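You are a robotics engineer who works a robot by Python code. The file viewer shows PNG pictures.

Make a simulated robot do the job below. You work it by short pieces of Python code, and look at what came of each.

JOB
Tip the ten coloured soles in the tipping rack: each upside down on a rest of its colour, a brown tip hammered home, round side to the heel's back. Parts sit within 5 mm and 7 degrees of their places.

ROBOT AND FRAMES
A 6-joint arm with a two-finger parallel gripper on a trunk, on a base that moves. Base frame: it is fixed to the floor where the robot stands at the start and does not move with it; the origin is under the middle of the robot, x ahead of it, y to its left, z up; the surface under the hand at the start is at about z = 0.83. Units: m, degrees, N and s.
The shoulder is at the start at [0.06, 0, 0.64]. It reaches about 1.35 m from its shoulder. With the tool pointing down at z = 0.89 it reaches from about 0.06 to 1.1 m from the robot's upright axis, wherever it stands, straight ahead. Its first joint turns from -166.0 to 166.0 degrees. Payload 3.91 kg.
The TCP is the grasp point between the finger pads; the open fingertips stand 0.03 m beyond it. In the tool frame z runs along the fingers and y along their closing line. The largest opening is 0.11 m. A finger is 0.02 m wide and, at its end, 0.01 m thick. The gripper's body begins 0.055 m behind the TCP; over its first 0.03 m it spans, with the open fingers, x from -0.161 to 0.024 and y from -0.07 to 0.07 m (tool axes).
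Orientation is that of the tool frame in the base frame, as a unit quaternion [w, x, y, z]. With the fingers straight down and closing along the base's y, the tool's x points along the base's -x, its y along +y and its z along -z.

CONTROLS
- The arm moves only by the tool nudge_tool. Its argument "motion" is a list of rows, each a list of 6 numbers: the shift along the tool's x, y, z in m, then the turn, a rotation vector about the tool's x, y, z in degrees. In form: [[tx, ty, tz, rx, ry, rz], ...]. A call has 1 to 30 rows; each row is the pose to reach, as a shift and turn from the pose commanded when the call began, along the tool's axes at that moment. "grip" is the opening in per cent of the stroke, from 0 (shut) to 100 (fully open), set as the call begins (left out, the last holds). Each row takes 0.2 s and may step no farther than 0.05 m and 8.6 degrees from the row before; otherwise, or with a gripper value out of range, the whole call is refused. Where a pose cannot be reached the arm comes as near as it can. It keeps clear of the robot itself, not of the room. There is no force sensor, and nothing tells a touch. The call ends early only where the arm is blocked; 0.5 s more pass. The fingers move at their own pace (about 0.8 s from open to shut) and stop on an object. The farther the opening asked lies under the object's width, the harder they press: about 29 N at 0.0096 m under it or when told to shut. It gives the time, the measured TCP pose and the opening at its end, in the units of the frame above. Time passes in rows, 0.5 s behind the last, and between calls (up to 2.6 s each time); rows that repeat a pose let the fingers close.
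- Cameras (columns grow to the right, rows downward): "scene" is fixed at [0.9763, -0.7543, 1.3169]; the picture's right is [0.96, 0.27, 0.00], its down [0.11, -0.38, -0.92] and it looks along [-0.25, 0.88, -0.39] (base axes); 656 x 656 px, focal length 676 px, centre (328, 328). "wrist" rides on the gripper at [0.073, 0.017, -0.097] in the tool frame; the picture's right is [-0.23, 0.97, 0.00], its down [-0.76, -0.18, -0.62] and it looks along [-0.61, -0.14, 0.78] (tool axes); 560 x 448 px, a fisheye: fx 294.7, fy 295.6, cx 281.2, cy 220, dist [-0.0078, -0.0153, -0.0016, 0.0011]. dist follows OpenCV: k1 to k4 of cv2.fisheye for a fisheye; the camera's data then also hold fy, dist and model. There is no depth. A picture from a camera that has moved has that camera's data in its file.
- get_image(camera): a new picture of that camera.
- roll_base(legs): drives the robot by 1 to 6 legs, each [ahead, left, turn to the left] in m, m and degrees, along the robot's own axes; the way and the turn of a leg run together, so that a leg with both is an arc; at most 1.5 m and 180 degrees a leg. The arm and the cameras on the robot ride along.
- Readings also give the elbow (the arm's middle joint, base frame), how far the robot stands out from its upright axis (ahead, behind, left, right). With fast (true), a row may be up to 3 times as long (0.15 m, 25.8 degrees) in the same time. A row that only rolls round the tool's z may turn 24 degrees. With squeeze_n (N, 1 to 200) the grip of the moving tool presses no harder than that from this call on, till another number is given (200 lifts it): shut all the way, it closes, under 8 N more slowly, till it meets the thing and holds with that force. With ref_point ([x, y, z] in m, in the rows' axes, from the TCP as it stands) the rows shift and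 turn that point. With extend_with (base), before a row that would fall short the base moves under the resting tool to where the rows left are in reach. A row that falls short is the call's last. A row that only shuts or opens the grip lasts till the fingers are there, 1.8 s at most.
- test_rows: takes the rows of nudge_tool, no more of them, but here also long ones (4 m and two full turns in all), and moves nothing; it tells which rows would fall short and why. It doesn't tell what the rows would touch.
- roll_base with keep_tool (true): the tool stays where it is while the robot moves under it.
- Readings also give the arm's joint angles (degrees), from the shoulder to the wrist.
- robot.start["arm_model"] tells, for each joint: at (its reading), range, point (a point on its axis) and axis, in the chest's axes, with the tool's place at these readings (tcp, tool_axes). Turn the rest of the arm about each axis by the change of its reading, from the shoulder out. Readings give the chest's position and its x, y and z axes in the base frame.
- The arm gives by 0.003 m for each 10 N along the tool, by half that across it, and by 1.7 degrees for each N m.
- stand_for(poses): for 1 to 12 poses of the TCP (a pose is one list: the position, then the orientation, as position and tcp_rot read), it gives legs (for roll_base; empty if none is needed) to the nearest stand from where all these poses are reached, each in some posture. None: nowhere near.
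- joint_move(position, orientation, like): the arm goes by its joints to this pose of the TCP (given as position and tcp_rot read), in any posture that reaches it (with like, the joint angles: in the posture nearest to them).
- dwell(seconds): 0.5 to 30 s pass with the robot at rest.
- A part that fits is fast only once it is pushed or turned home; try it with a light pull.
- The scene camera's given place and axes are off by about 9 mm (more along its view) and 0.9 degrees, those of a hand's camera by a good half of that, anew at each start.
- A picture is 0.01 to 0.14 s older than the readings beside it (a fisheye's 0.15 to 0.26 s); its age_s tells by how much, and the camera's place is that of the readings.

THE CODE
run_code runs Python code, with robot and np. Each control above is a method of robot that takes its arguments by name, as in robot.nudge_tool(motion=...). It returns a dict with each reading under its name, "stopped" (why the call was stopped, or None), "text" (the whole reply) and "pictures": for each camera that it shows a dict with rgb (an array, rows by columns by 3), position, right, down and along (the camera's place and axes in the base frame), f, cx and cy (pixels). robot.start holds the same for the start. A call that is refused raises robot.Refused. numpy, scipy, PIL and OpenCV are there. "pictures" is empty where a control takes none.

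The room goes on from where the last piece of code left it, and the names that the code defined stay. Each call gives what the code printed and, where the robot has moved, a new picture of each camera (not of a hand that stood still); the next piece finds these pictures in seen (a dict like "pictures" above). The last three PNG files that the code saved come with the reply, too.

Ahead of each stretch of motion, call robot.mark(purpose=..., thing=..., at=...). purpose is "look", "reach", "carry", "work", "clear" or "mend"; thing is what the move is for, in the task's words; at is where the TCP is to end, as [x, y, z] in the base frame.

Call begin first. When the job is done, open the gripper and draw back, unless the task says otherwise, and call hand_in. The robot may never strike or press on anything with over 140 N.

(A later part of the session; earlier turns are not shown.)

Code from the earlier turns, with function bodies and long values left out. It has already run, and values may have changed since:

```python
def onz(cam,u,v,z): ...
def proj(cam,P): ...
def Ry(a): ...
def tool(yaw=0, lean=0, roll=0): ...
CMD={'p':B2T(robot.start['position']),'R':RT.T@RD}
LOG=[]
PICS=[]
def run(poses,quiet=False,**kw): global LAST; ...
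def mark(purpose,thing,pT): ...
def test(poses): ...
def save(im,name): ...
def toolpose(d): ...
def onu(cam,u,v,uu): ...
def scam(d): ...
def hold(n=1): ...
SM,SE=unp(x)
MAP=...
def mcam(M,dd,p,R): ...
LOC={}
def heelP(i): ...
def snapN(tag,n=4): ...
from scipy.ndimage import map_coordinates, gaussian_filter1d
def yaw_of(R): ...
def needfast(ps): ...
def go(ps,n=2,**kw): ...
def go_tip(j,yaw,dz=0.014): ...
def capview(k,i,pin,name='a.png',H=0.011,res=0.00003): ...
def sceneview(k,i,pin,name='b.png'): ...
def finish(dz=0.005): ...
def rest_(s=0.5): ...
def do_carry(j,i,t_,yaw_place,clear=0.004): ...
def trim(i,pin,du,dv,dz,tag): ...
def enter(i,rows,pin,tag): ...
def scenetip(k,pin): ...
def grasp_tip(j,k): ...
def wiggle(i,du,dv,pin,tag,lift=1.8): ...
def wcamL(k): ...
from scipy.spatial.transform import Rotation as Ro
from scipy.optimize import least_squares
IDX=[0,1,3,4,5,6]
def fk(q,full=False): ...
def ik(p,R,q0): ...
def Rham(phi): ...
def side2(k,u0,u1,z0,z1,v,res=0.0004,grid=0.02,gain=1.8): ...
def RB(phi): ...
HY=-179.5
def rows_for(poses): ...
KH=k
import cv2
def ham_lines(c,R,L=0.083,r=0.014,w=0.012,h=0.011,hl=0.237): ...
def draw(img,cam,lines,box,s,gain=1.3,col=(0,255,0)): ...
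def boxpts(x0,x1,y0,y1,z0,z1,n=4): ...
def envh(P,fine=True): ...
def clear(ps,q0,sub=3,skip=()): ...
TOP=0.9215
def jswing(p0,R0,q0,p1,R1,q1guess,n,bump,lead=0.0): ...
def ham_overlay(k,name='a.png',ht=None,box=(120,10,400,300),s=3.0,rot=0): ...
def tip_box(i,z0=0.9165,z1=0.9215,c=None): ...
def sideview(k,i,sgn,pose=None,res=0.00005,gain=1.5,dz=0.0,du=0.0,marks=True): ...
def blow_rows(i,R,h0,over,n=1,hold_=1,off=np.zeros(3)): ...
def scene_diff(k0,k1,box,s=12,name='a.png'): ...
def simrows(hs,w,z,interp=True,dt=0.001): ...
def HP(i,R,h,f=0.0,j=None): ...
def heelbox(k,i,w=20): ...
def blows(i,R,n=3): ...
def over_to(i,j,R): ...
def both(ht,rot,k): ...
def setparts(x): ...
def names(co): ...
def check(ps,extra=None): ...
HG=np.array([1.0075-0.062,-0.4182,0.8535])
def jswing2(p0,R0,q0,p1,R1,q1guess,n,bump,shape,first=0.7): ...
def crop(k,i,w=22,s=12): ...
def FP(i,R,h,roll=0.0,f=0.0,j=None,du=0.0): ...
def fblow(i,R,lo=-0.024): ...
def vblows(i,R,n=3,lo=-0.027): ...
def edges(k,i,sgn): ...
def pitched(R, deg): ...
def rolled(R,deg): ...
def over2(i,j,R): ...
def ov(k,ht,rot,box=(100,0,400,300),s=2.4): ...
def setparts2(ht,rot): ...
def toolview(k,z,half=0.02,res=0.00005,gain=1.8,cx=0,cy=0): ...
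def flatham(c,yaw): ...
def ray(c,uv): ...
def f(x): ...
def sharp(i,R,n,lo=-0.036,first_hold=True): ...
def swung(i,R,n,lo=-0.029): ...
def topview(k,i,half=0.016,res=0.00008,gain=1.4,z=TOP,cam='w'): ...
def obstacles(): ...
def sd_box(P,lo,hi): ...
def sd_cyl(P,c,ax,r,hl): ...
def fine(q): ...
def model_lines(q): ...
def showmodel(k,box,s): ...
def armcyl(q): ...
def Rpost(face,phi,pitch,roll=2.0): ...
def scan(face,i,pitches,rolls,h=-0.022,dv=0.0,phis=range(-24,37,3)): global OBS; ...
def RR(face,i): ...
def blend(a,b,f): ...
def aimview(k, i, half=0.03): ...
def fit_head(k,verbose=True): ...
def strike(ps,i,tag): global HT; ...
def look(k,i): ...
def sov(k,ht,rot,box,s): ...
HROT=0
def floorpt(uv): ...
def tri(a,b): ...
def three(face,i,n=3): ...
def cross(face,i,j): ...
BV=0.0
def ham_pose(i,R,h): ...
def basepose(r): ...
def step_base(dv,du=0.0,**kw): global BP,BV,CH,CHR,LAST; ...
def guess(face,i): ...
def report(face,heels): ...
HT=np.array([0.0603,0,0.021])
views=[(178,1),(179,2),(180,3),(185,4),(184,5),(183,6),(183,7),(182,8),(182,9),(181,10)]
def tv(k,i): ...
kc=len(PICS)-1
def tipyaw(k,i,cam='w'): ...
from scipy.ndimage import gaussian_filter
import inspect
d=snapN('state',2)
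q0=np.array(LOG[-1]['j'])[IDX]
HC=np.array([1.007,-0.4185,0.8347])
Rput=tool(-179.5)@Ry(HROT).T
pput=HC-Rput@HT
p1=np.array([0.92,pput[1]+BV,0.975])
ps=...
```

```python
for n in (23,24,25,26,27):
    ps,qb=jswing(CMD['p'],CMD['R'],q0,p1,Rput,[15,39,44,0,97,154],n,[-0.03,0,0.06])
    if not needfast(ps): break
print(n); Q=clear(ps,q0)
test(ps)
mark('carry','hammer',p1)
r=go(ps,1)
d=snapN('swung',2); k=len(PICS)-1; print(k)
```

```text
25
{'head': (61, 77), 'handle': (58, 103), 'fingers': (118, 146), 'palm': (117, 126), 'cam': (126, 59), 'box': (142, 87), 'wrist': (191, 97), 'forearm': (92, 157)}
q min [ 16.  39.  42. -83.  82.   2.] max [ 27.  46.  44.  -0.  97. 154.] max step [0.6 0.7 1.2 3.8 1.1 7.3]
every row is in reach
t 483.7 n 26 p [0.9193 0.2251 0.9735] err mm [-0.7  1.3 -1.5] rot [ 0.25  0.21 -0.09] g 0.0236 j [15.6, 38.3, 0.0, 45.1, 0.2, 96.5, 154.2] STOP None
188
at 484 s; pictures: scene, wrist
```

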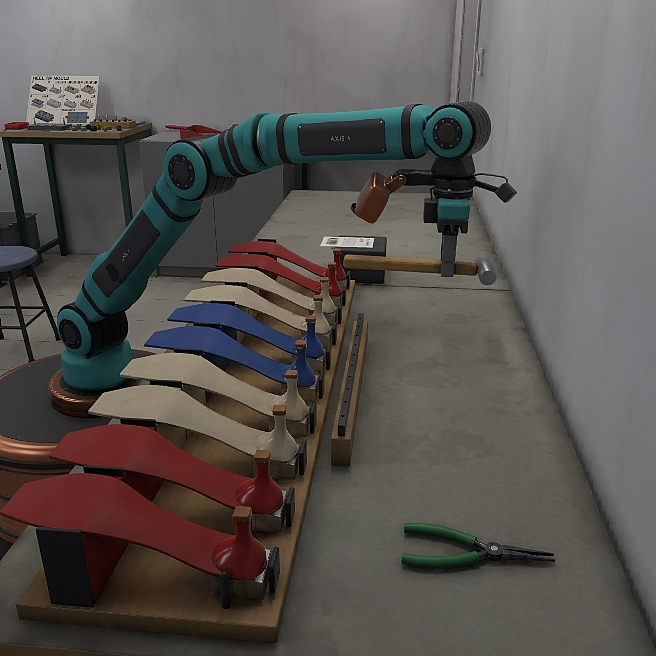

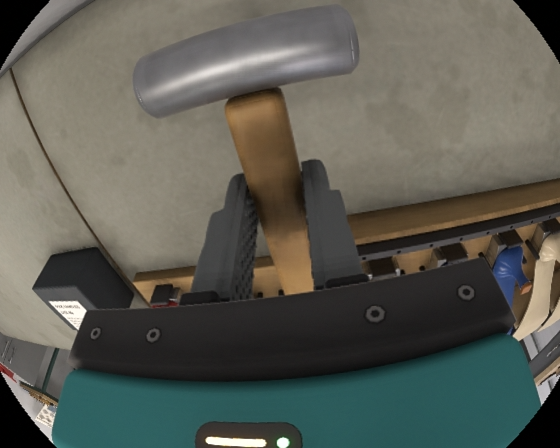

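```python
q=np.array(LOG[-1]['j'])[IDX]
pts=fk(q,True)[2]; print(np.round(np.array(pts),3))
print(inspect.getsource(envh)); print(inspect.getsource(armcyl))
d=PICS[188]
im=d['s']['rgb'][230:656,0:380]
save(np.clip(cv2.resize(im,None,fx=2.6,fy=2.6,interpolation=cv2.INTER_CUBIC)*1.5,0,255).astype(np.uint8),'a.png')
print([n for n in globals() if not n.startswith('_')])
```

```text
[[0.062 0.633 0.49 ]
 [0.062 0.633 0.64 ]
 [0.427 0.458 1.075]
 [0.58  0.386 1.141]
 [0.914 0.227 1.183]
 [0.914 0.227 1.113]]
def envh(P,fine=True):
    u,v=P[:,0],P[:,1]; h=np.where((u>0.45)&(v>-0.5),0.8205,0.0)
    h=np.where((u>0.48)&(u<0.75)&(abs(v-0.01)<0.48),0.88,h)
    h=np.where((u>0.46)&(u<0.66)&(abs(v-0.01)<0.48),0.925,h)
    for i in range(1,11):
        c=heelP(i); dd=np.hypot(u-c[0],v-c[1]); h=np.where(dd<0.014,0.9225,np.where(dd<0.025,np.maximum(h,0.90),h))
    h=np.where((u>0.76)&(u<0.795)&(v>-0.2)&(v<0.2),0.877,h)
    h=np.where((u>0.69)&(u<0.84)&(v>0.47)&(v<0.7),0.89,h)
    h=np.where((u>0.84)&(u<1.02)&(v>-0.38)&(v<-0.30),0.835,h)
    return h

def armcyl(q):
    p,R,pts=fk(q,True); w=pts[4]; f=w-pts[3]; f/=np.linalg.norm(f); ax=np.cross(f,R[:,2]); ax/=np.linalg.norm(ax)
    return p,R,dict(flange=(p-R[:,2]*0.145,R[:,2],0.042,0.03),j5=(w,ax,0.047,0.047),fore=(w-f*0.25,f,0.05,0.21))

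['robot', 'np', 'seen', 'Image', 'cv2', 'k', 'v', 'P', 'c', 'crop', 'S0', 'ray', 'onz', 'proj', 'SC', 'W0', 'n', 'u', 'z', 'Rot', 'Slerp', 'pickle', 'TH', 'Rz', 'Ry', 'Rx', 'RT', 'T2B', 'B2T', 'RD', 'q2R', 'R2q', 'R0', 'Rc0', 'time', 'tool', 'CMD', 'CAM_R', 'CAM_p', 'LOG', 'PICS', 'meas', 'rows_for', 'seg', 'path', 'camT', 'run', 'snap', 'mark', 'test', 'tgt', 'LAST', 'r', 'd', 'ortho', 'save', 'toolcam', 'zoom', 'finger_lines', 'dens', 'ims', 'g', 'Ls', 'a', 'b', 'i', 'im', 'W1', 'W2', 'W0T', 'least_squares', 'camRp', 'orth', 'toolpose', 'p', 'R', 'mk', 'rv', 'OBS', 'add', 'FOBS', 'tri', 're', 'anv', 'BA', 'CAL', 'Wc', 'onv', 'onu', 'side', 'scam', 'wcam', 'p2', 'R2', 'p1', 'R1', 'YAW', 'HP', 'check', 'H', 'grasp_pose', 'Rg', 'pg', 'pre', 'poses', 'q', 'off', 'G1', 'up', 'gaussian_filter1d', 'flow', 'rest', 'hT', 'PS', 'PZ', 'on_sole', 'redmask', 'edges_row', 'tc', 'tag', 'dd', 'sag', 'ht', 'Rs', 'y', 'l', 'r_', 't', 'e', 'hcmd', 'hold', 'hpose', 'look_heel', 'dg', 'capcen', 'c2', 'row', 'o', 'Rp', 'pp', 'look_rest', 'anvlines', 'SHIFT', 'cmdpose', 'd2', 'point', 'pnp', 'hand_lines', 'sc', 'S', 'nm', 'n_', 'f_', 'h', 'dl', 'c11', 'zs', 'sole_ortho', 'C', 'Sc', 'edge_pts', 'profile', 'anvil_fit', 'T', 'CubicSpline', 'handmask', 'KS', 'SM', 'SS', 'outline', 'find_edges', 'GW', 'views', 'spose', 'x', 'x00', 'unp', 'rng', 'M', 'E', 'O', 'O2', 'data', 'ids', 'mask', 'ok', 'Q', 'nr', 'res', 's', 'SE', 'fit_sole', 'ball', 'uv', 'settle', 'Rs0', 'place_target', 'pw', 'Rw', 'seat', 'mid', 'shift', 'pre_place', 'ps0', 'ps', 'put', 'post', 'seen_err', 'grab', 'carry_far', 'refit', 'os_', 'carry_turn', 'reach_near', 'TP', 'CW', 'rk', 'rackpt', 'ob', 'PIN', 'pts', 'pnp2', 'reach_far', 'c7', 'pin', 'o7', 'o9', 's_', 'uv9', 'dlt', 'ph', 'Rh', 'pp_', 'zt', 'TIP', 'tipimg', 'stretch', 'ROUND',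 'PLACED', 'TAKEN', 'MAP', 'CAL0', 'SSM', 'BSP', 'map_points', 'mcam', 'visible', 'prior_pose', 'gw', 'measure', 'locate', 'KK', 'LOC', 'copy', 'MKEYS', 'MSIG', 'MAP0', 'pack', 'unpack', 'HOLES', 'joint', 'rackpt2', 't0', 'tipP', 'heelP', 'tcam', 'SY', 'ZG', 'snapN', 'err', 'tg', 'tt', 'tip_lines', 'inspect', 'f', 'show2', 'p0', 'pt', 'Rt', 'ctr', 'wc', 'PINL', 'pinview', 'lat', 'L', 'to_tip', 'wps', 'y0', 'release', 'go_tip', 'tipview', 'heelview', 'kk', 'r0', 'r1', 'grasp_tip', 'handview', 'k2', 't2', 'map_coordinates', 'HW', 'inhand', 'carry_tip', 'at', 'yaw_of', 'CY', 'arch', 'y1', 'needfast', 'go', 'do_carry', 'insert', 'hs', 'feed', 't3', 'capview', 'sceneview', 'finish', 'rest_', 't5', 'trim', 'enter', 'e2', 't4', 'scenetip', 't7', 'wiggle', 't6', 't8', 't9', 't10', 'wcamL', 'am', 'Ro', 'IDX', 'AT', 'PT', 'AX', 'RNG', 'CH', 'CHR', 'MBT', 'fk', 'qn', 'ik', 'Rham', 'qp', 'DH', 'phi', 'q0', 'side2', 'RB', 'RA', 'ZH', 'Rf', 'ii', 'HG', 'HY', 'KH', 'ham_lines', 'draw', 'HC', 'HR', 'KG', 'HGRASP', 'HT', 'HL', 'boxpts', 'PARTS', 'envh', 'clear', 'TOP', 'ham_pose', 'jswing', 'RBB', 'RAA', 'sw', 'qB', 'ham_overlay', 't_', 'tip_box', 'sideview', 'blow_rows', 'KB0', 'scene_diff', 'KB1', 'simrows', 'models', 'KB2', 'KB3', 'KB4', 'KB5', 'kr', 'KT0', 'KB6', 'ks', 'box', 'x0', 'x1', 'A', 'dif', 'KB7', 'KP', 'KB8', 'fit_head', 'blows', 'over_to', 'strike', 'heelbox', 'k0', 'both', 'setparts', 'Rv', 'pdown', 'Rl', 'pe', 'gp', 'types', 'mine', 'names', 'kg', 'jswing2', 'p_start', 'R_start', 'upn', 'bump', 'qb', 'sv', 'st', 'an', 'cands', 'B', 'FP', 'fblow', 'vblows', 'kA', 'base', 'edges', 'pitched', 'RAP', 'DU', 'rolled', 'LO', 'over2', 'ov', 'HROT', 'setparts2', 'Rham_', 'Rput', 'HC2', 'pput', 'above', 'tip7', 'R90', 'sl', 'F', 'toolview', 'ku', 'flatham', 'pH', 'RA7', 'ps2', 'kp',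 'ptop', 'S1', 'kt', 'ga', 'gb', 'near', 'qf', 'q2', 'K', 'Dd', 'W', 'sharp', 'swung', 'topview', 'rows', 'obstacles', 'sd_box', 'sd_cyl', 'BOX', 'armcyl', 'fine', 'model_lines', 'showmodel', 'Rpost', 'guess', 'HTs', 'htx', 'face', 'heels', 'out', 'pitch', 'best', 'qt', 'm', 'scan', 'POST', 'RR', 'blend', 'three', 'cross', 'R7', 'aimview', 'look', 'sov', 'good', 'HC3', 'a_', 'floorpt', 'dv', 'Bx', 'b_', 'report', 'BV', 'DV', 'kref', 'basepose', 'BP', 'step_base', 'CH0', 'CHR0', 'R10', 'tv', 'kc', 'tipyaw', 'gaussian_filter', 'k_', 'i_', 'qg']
at 484 s; pictures: a.png
```

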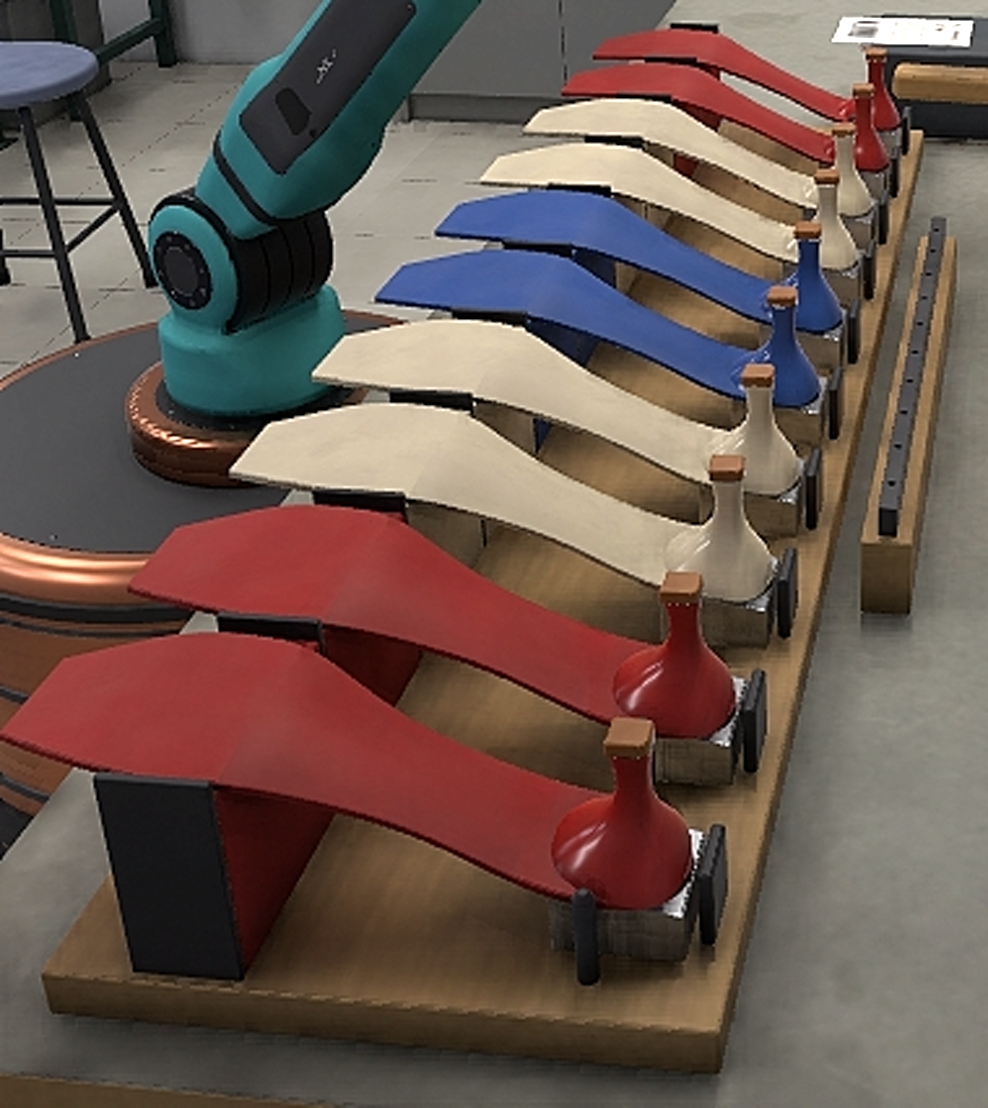

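```python
c=scam(PICS[188])
toes=np.array([(1,735),(128,588),(230,474),(313,377),(375,299),(436,232),(480,180),(524,129),(562,92),(594,54)],float)
uv=np.c_[(toes[:,0]+0.5)/2.6-0.5,230+(toes[:,1]+0.5)/2.6-0.5]
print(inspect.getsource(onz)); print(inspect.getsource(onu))
for z in (0.905,0.91,0.915,0.92):
    P=np.array([onz(c,a,b,z) for a,b in uv]) if len(inspect.signature(onz).parameters)==4 else np.array([onz(c,x,z) for x in uv])
    Hh=np.array([heelP(i) for i in range(1,11)])
    print(z,'u',np.round(P[:,0],4),'dv mm',np.round((P[:,1]-Hh[:,1])*1e3,1))
print(SM if not isinstance(SM,dict) else {k:np.round(v,4) for k,v in SM.items()})
```

```text
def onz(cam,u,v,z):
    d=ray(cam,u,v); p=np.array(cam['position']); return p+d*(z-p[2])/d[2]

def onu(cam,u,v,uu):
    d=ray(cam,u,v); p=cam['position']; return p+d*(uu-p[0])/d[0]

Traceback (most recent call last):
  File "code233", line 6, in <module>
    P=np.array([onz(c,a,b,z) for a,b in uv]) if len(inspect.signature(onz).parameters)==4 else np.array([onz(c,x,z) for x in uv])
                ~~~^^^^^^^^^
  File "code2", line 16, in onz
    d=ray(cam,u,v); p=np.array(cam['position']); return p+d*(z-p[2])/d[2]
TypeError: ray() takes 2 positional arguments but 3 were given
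at 484 s; pictures: none, as the robot has not moved
```

```python
def bp(c,x,z):
    s=least_squares(lambda w: proj(c,np.array([[w[0],w[1],z]]))[0]-x,[0.5,0.0]); return np.r_[s.x,z]
Hh=np.array([heelP(i) for i in range(1,11)])
for z in (0.900,0.905,0.91,0.915,0.92):
    P=np.array([bp(c,x,z) for x in uv])
    print(z,'u',np.round(P[:,0],4),'dv mm',np.round((P[:,1]-Hh[:,1])*1e3,1))
print(np.round(Hh,4))
```

```text
0.9 u [0.4789 0.4784 0.4795 0.4787 0.4753 0.4765 0.4755 0.4748 0.4789 0.4779] dv mm [-1.5  1.3  0.9  8.3 12.5 17.2 18.1 29.6 24.5 32.8]
0.905 u [0.4834 0.4829 0.484  0.4832 0.4799 0.481  0.48   0.4793 0.4833 0.4824] dv mm [-7.4 -5.7 -7.2 -1.1  1.9  5.4  5.2 15.4  9.3 16.4]
0.91 u [0.4879 0.4874 0.4884 0.4877 0.4844 0.4856 0.4845 0.4839 0.4878 0.4869] dv mm [-13.2 -12.7 -15.4 -10.5  -8.6  -6.3  -7.7   1.3  -6.   -0.1]
0.915 u [0.4924 0.4919 0.4929 0.4922 0.4889 0.4901 0.489  0.4884 0.4923 0.4914] dv mm [-19.1 -19.7 -23.5 -19.8 -19.1 -18.1 -20.5 -12.9 -21.2 -16.6]
0.92 u [0.4968 0.4963 0.4974 0.4966 0.4934 0.4946 0.4935 0.4929 0.4968 0.4959] dv mm [-25.  -26.7 -31.7 -29.2 -29.7 -29.9 -33.4 -27.  -36.4 -33. ]
[[ 0.7107 -0.4049  0.9157]
 [ 0.7103 -0.3135  0.9157]
 [ 0.7112 -0.2201  0.9157]
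 [ 0.7111 -0.1292  0.9157]
 [ 0.7084 -0.0374  0.9157]
 [ 0.7099  0.0574  0.9157]
 [ 0.7097  0.1473  0.9157]
 [ 0.7084  0.2395  0.9157]
 [ 0.7106  0.3317  0.9157]
 [ 0.7097  0.4245  0.9157]]
at 484 s; pictures: none, as the robot has not moved
```

```python
e0=LOG[-1]['p']-CMD['p']
dv=pput[1]-LOG[-1]['p'][1]+0.0
print(dv)
mark('carry','hammer',np.array([0.92,pput[1],0.975]))
r=step_base(dv)
e1=LOG[-1]['p']-CMD['p']; print('err change',np.round((e1-e0)*1e3,1))
d=snapN('back',3); k=len(PICS)-1; print(k)
```

```text
-0.6442014874062287
time_s: 487.6
position: [0.9773, -0.284, 0.9731]
tcp_rot: [-0.003, 0.996, 0.086, 0.0]
grip_width: 0.0236
joint angles: [15.6, 38.2, 0.0, 45.3, 0.3, 96.3, 154.2]
elbow: [0.4521, -0.1331, 1.0767]
robot x, y, heading: [0.0015, -0.0237, -0.6]
stands out: [1.075, 0.304, 0.305, 0.313]
chest position: [0.0675, -0.0238, 0.6393]
chest axes: [[1.0, -0.0073, -0.0062], [0.0073, 1.0, 0.0015], [0.0062, -0.0015, 1.0]]
p [ 0.9182 -0.439   0.9731] err [ 5.8  6.9 -1.9] base in T [-0.0024 -0.0236  0.    ] STOP None
err change [ 6.5  5.6 -0.4]
189
at 488 s; pictures: scene, wrist
```

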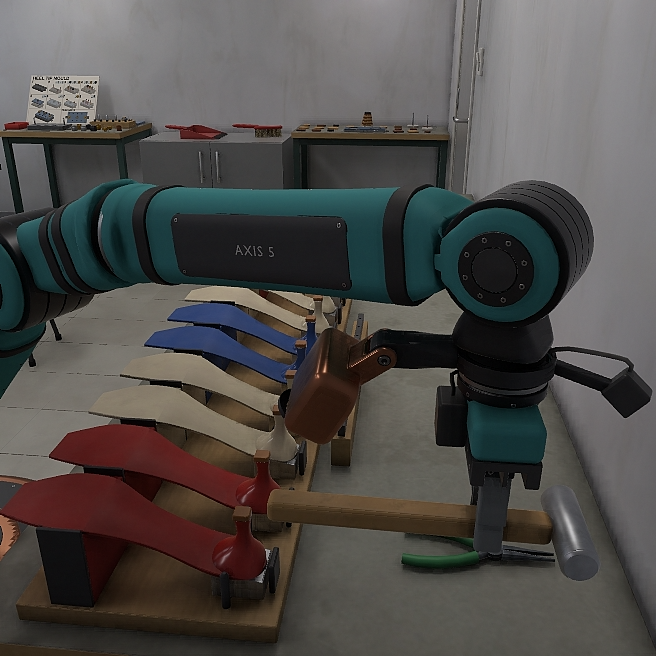

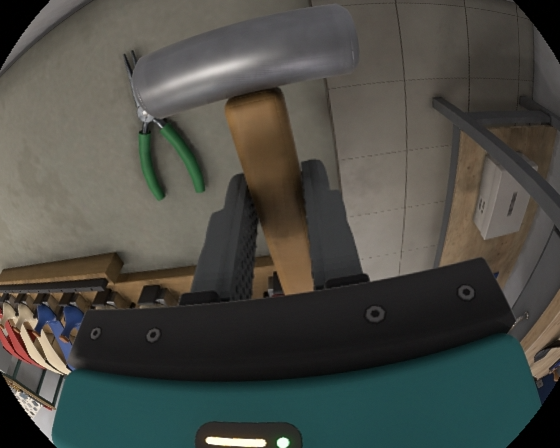

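```python
La,Lb=LOG[-2],LOG[-1]
print(La['t'],Lb['t'])
Ea=La['R']@La['cR'].T
print('rot err before',np.round(Ro.from_matrix(Ea).as_rotvec(degrees=True),2),'after',np.round(Ro.from_matrix(Lb['R']@Lb['cR'].T).as_rotvec(degrees=True),2))
print(HC, HG, HY, KH)
```

```text
483.7 487.6
rot err before [ 0.25  0.21 -0.09] after [ 0.34 -0.03  0.22]
[ 1.007  -0.4185  0.8347] [ 0.9455 -0.4182  0.8535] -179.5 102
at 488 s; pictures: none, as the robot has not moved
```

```python
pr,Rr=toolpose(PICS[189]); pr0,Rr0=toolpose(PICS[188])
print(np.round((pr-Lb['p'])*1e3,1),np.round((pr0-La['p'])*1e3,1))
pm1=(pr+Lb['p'])/2; pm0=(pr0+La['p'])/2
CMD['p']=pm1-(pm0-La['cp'])
dR=0.5*(Ro.from_matrix(Lb['R']@La['R'].T).as_rotvec()+Ro.from_matrix(Rr@Rr0.T).as_rotvec())
CMD['R']=Ro.from_rotvec(dR).as_matrix()@La['cR']
print(CMD['p'],np.degrees(dR))
LOG[-1]['cp']=CMD['p'].copy(); LOG[-1]['cR']=CMD['R'].copy()
LOC[189]=(pm1,Lb['R'])
save(sov(189,HT,HROT,(250,440,640,620),3.5),'a.png')
kk0=[i for i in range(len(PICS))][0] if isinstance(PICS,list) else min(PICS)
d0=PICS[kk0]
save(draw(d0['s']['rgb'],scam(d0),flatham(HC,-179.5),(270,490,640,656),3.5,gain=1.5),'b.png')
save(ov(189,HT,HROT),'c.png')
```

```text
[-0.   3.2  1.4] [-0.2  3.2  1.4]
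[ 0.919  -0.4403  0.9746] [ 0.038  -0.1343  0.1087]
at 488 s; pictures: a.png, b.png, c.png
```

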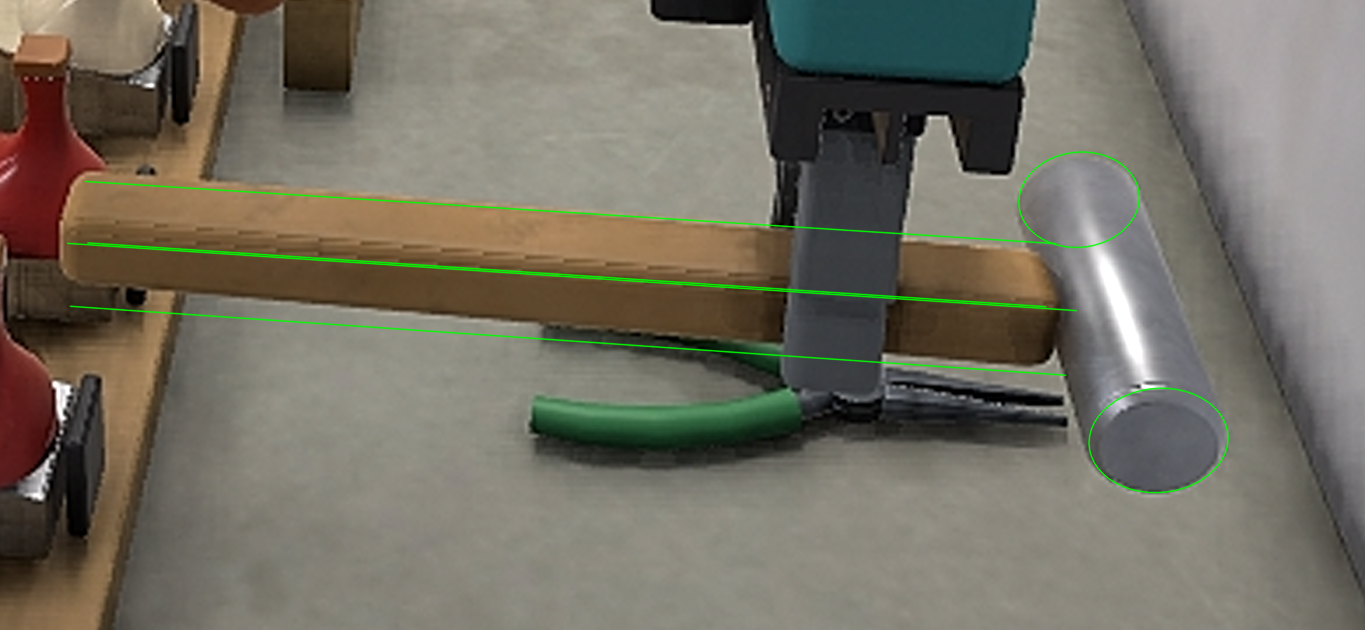

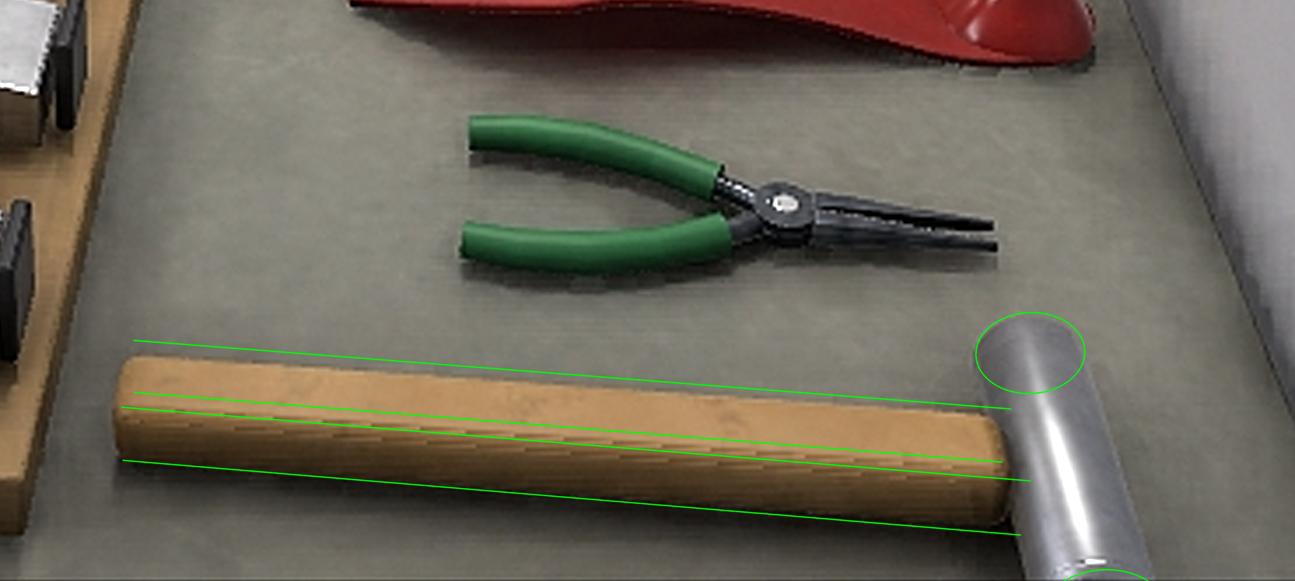

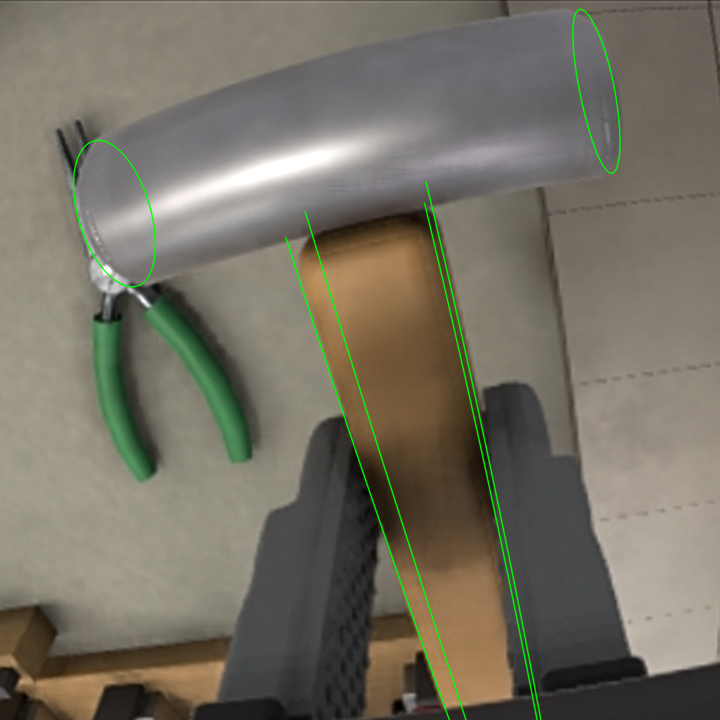

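```python
Rput=tool(-179.5)@Ry(1.3); pput=HC-Rput@HT; print(pput)
p0,R0_=CMD['p'].copy(),CMD['R'].copy()
dz=p0[2]-pput[2]
ps=[]
for fxy,h in ((0.2,dz-0.006),(0.55,dz-0.021),(0.85,dz-0.043),(1,0.050),(1,0.028),(1,0.014),(1,0.006),(1,0.0025),(1,0.0012)):
    p_,R_=blend((p0,R0_),(pput,Rput),fxy); p_[2]=pput[2]+h; ps.append((p_,R_))
setparts2(HT,-0.7); q0=np.array(LOG[-1]['j'])[IDX]
clear(ps[:5],q0); test(ps)
mark('carry','hammer',pput)
r=go(ps,1)
d=snapN('ham_down',3); k=len(PICS)-1; print(k)
save(draw(d['s']['rgb'],scam(d),flatham(HC,-179.5),(270,490,640,656),3.5,gain=1.5),'a.png')
```

```text
[ 0.942  -0.4191  0.8542]
{'head': (14, 54), 'handle': (26, 81), 'fingers': (32, 123), 'palm': (96, 105), 'cam': (153, 39), 'box': (97, 215), 'wrist': (209, 80), 'forearm': (128, 141)}
q min [ 14.  39.  43.   0.  86. 155.] max [ 15.  40.  53.   0.  96. 156.] max step [0.8 1.7 3.3 0.2 3.2 0.6]
every row is in reach
t 490.2 n 10 p [ 0.9419 -0.416   0.8535] err mm [-0.1  3.1 -1.9] rot [0.24 0.13 0.02] g 0.0236 j [13.9, 37.9, 0.0, 58.2, 0.6, 82.6, 155.8] STOP None
190
at 490 s; pictures: scene, wrist, a.png
```

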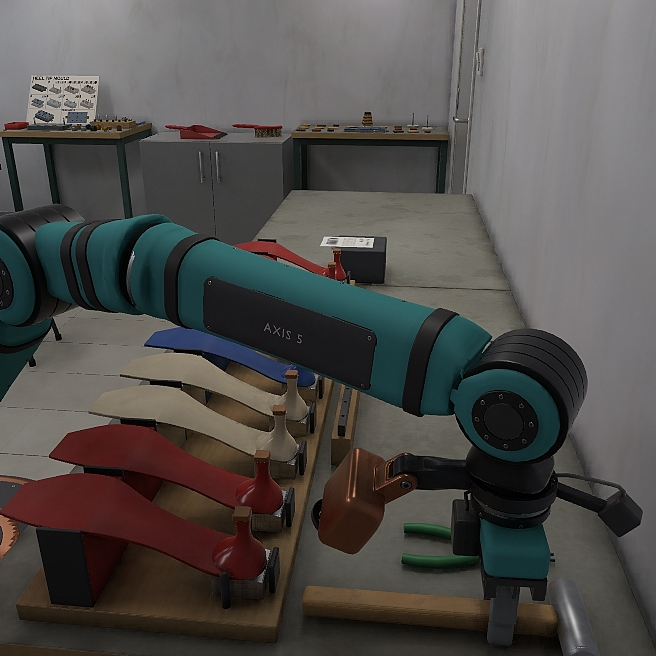

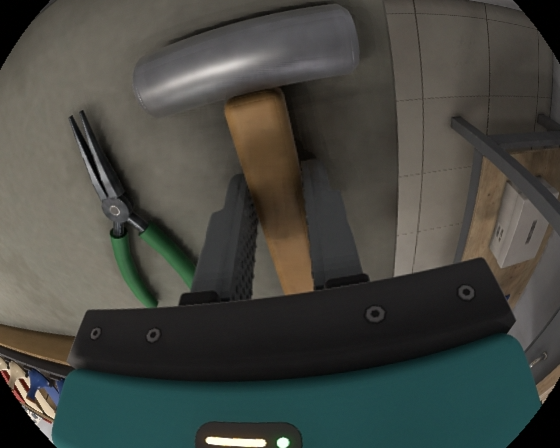

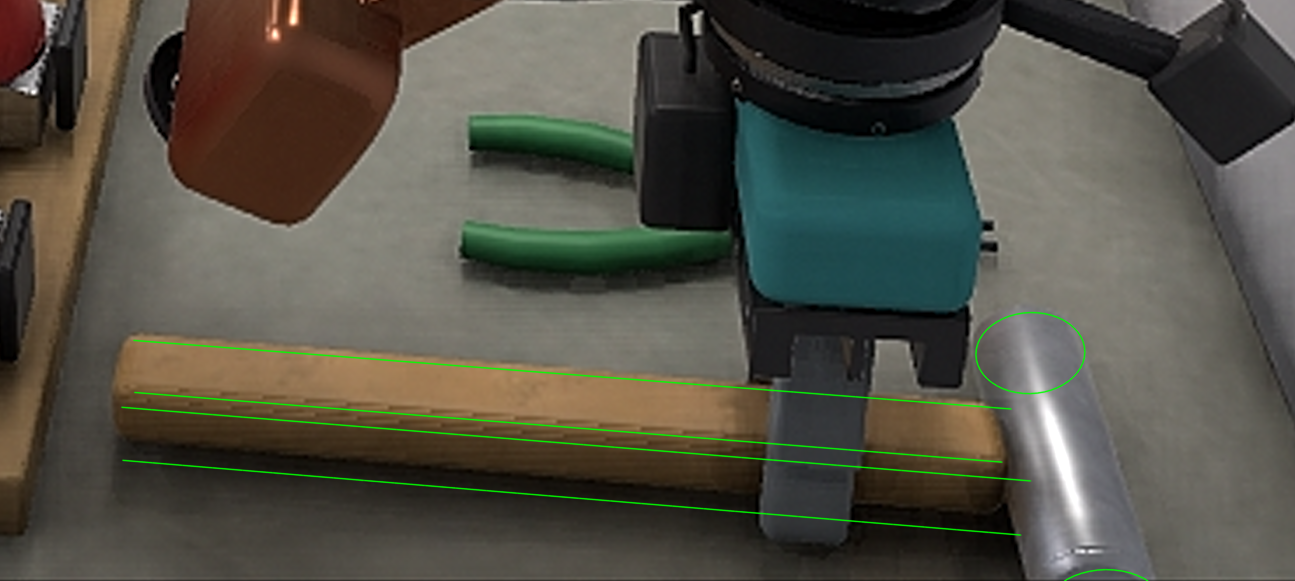

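```python
p0,R0_=CMD['p'].copy(),CMD['R'].copy()
pend=p0+np.array([-0.03,0,0.17])
mark('clear','hammer',pend)
ps=hold(3)+[(p0+np.array([0,0,h]),R0_) for h in (0.005,0.018,0.04)]
r=run(ps,grip=40)
ps=[(p0+np.array(x),R0_) for x in ((-0.002,0,0.058),(-0.008,0,0.09),(-0.018,0,0.128),(-0.027,0,0.158),(-0.03,0,0.17))]
r=run(ps,grip=100)
d=snapN('end',4); k=len(PICS)-1; print(k)
save(draw(d['s']['rgb'],scam(d),flatham(HC,-179.5),(270,490,640,656),3.5,gain=1.5),'a.png')
scene_diff(188,k,(0,440,340,656),s=2,name='b.png')
```

```text
t 492.1 n 6 p [ 0.9394 -0.4186  0.8945] err mm [-2.7  0.5 -0.9] rot [0.24 0.13 0.02] g 0.0437 j [14.0, 38.1, 0.0, 53.7, 0.7, 86.9, 155.7] STOP None
t 493.6 n 5 p [ 0.909  -0.416   1.0268] err mm [-3.1  3.1  1.4] rot [0.37 0.35 0.02] g 0.1102 j [14.7, 37.0, 0.0, 41.7, 0.7, 100.2, 155.3] STOP None
191
at 494 s; pictures: scene, wrist, a.png
```

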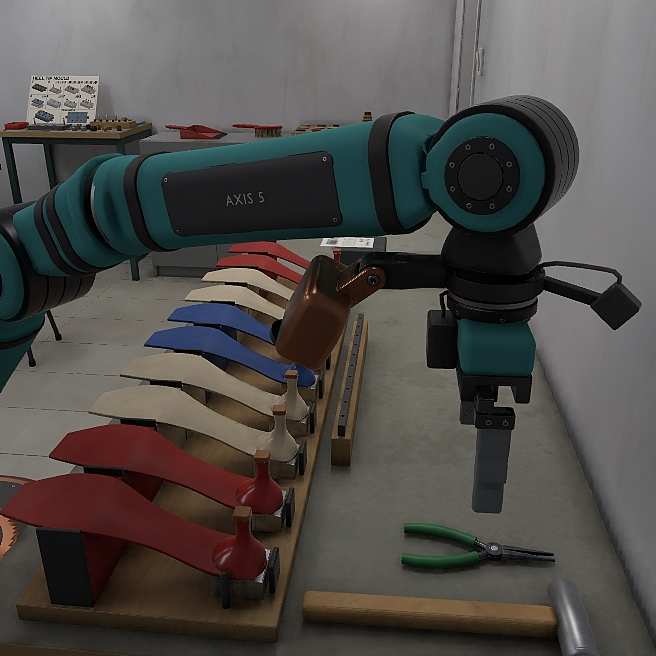

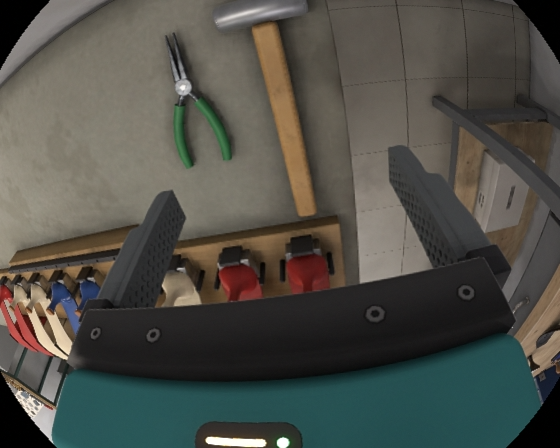

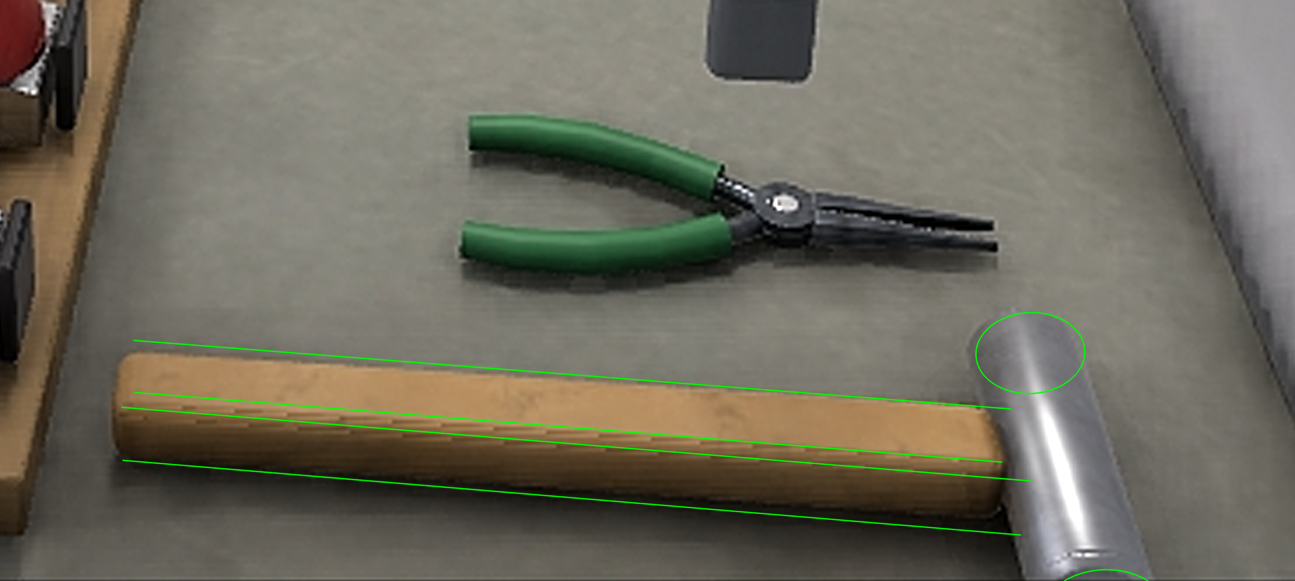

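```python
a=PICS[kk0]['s']['rgb']; b=PICS[188]['s']['rgb']; c_=PICS[191]['s']['rgb']
im=np.hstack([x[220:656,0:656] for x in (a,c_)])
save(np.clip(cv2.resize(im,None,fx=1.3,fy=1.3,interpolation=cv2.INTER_CUBIC)*1.4,0,255).astype(np.uint8),'a.png')
cs=scam(PICS[188]); tiles=[]
for i in range(1,11):
    h=heelP(i); q=proj(cs,np.array([h]))[0]; s=np.linalg.norm(h-cs['position'])
    w=0.022*676/s
    tiles.append(cv2.resize(draw(b,cs,[],(q[0]-w,q[1]-w,q[0]+w,q[1]+w),260/(2*w),gain=1.6),(260,260)))
save(np.vstack([np.hstack(tiles[:5]),np.hstack(tiles[5:])]),'b.png')
A=b[400:656,0:330].astype(float); B=c_[400:656,0:330].astype(float); B*=A.mean()/B.mean()
save(cv2.resize(np.clip(128+(B-A)*4,0,255).astype(np.uint8),None,fx=3,fy=3,interpolation=cv2.INTER_NEAREST),'c.png')
```

```text
at 494 s; pictures: a.png, b.png, c.png
```

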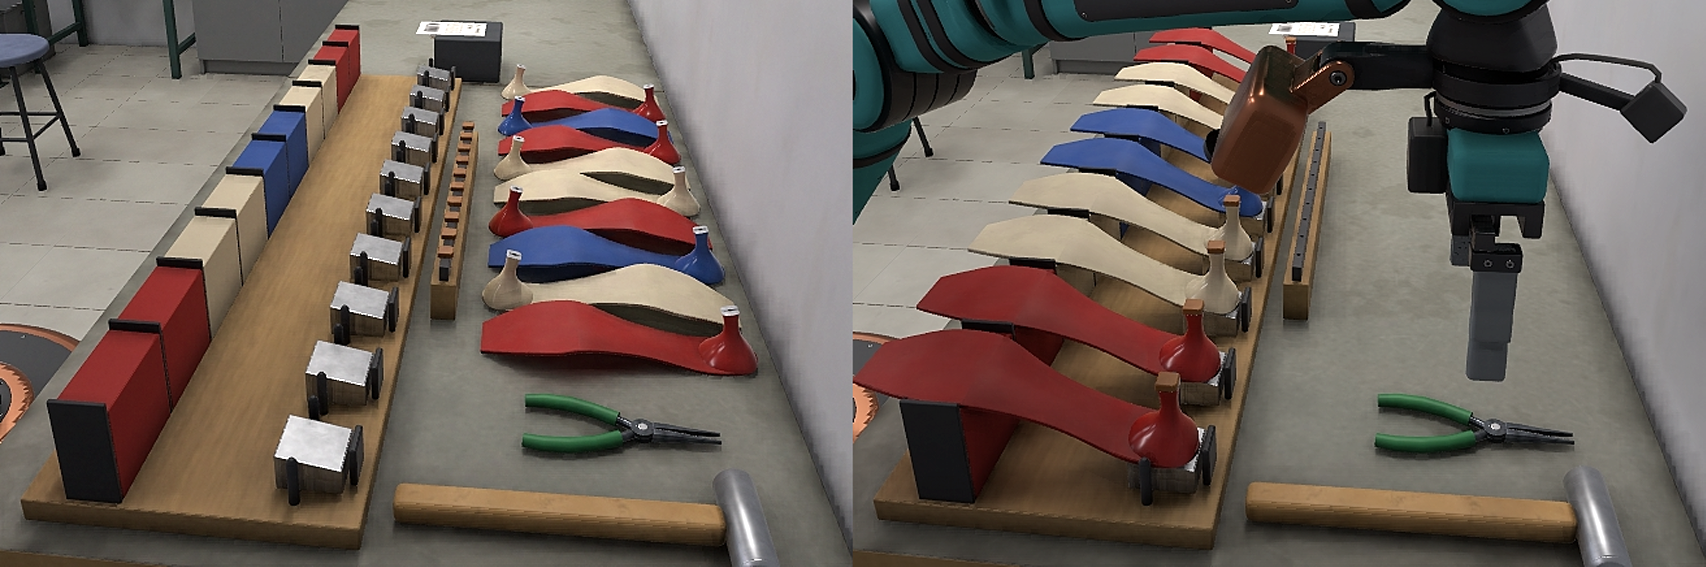

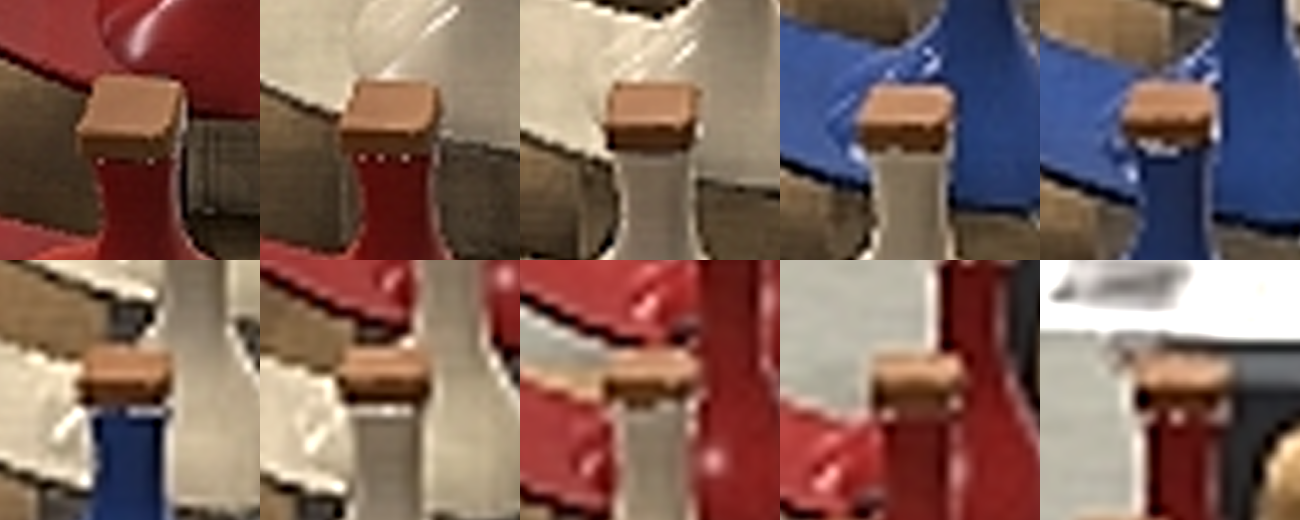

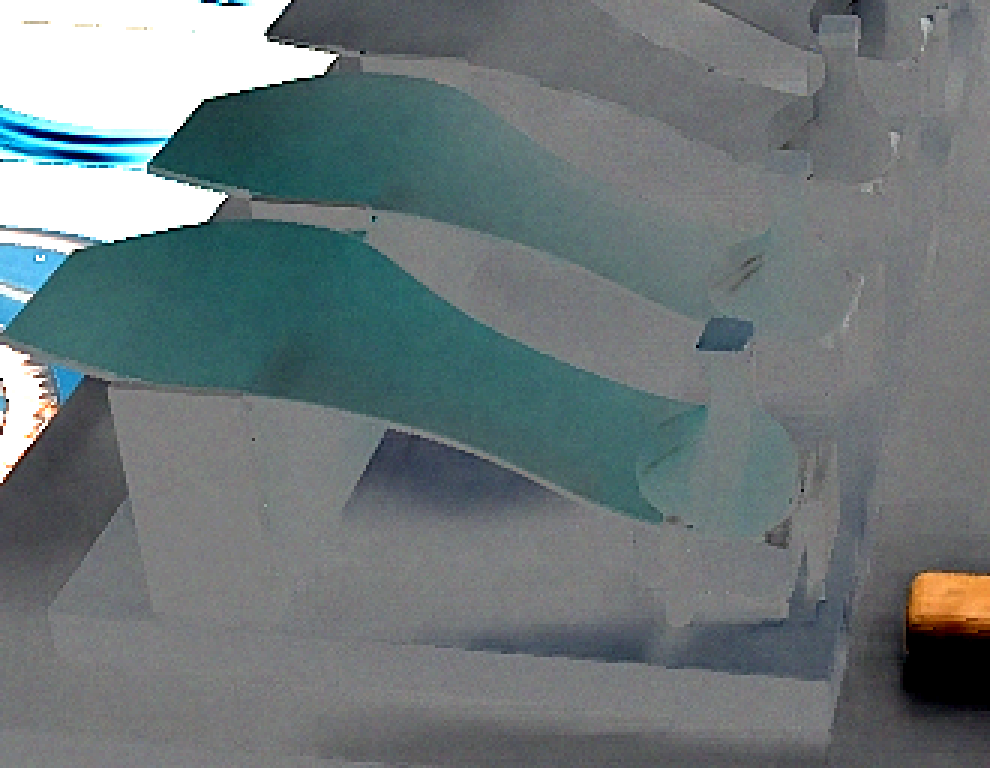

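Request:
hand_in()

```text
Handed in.
```

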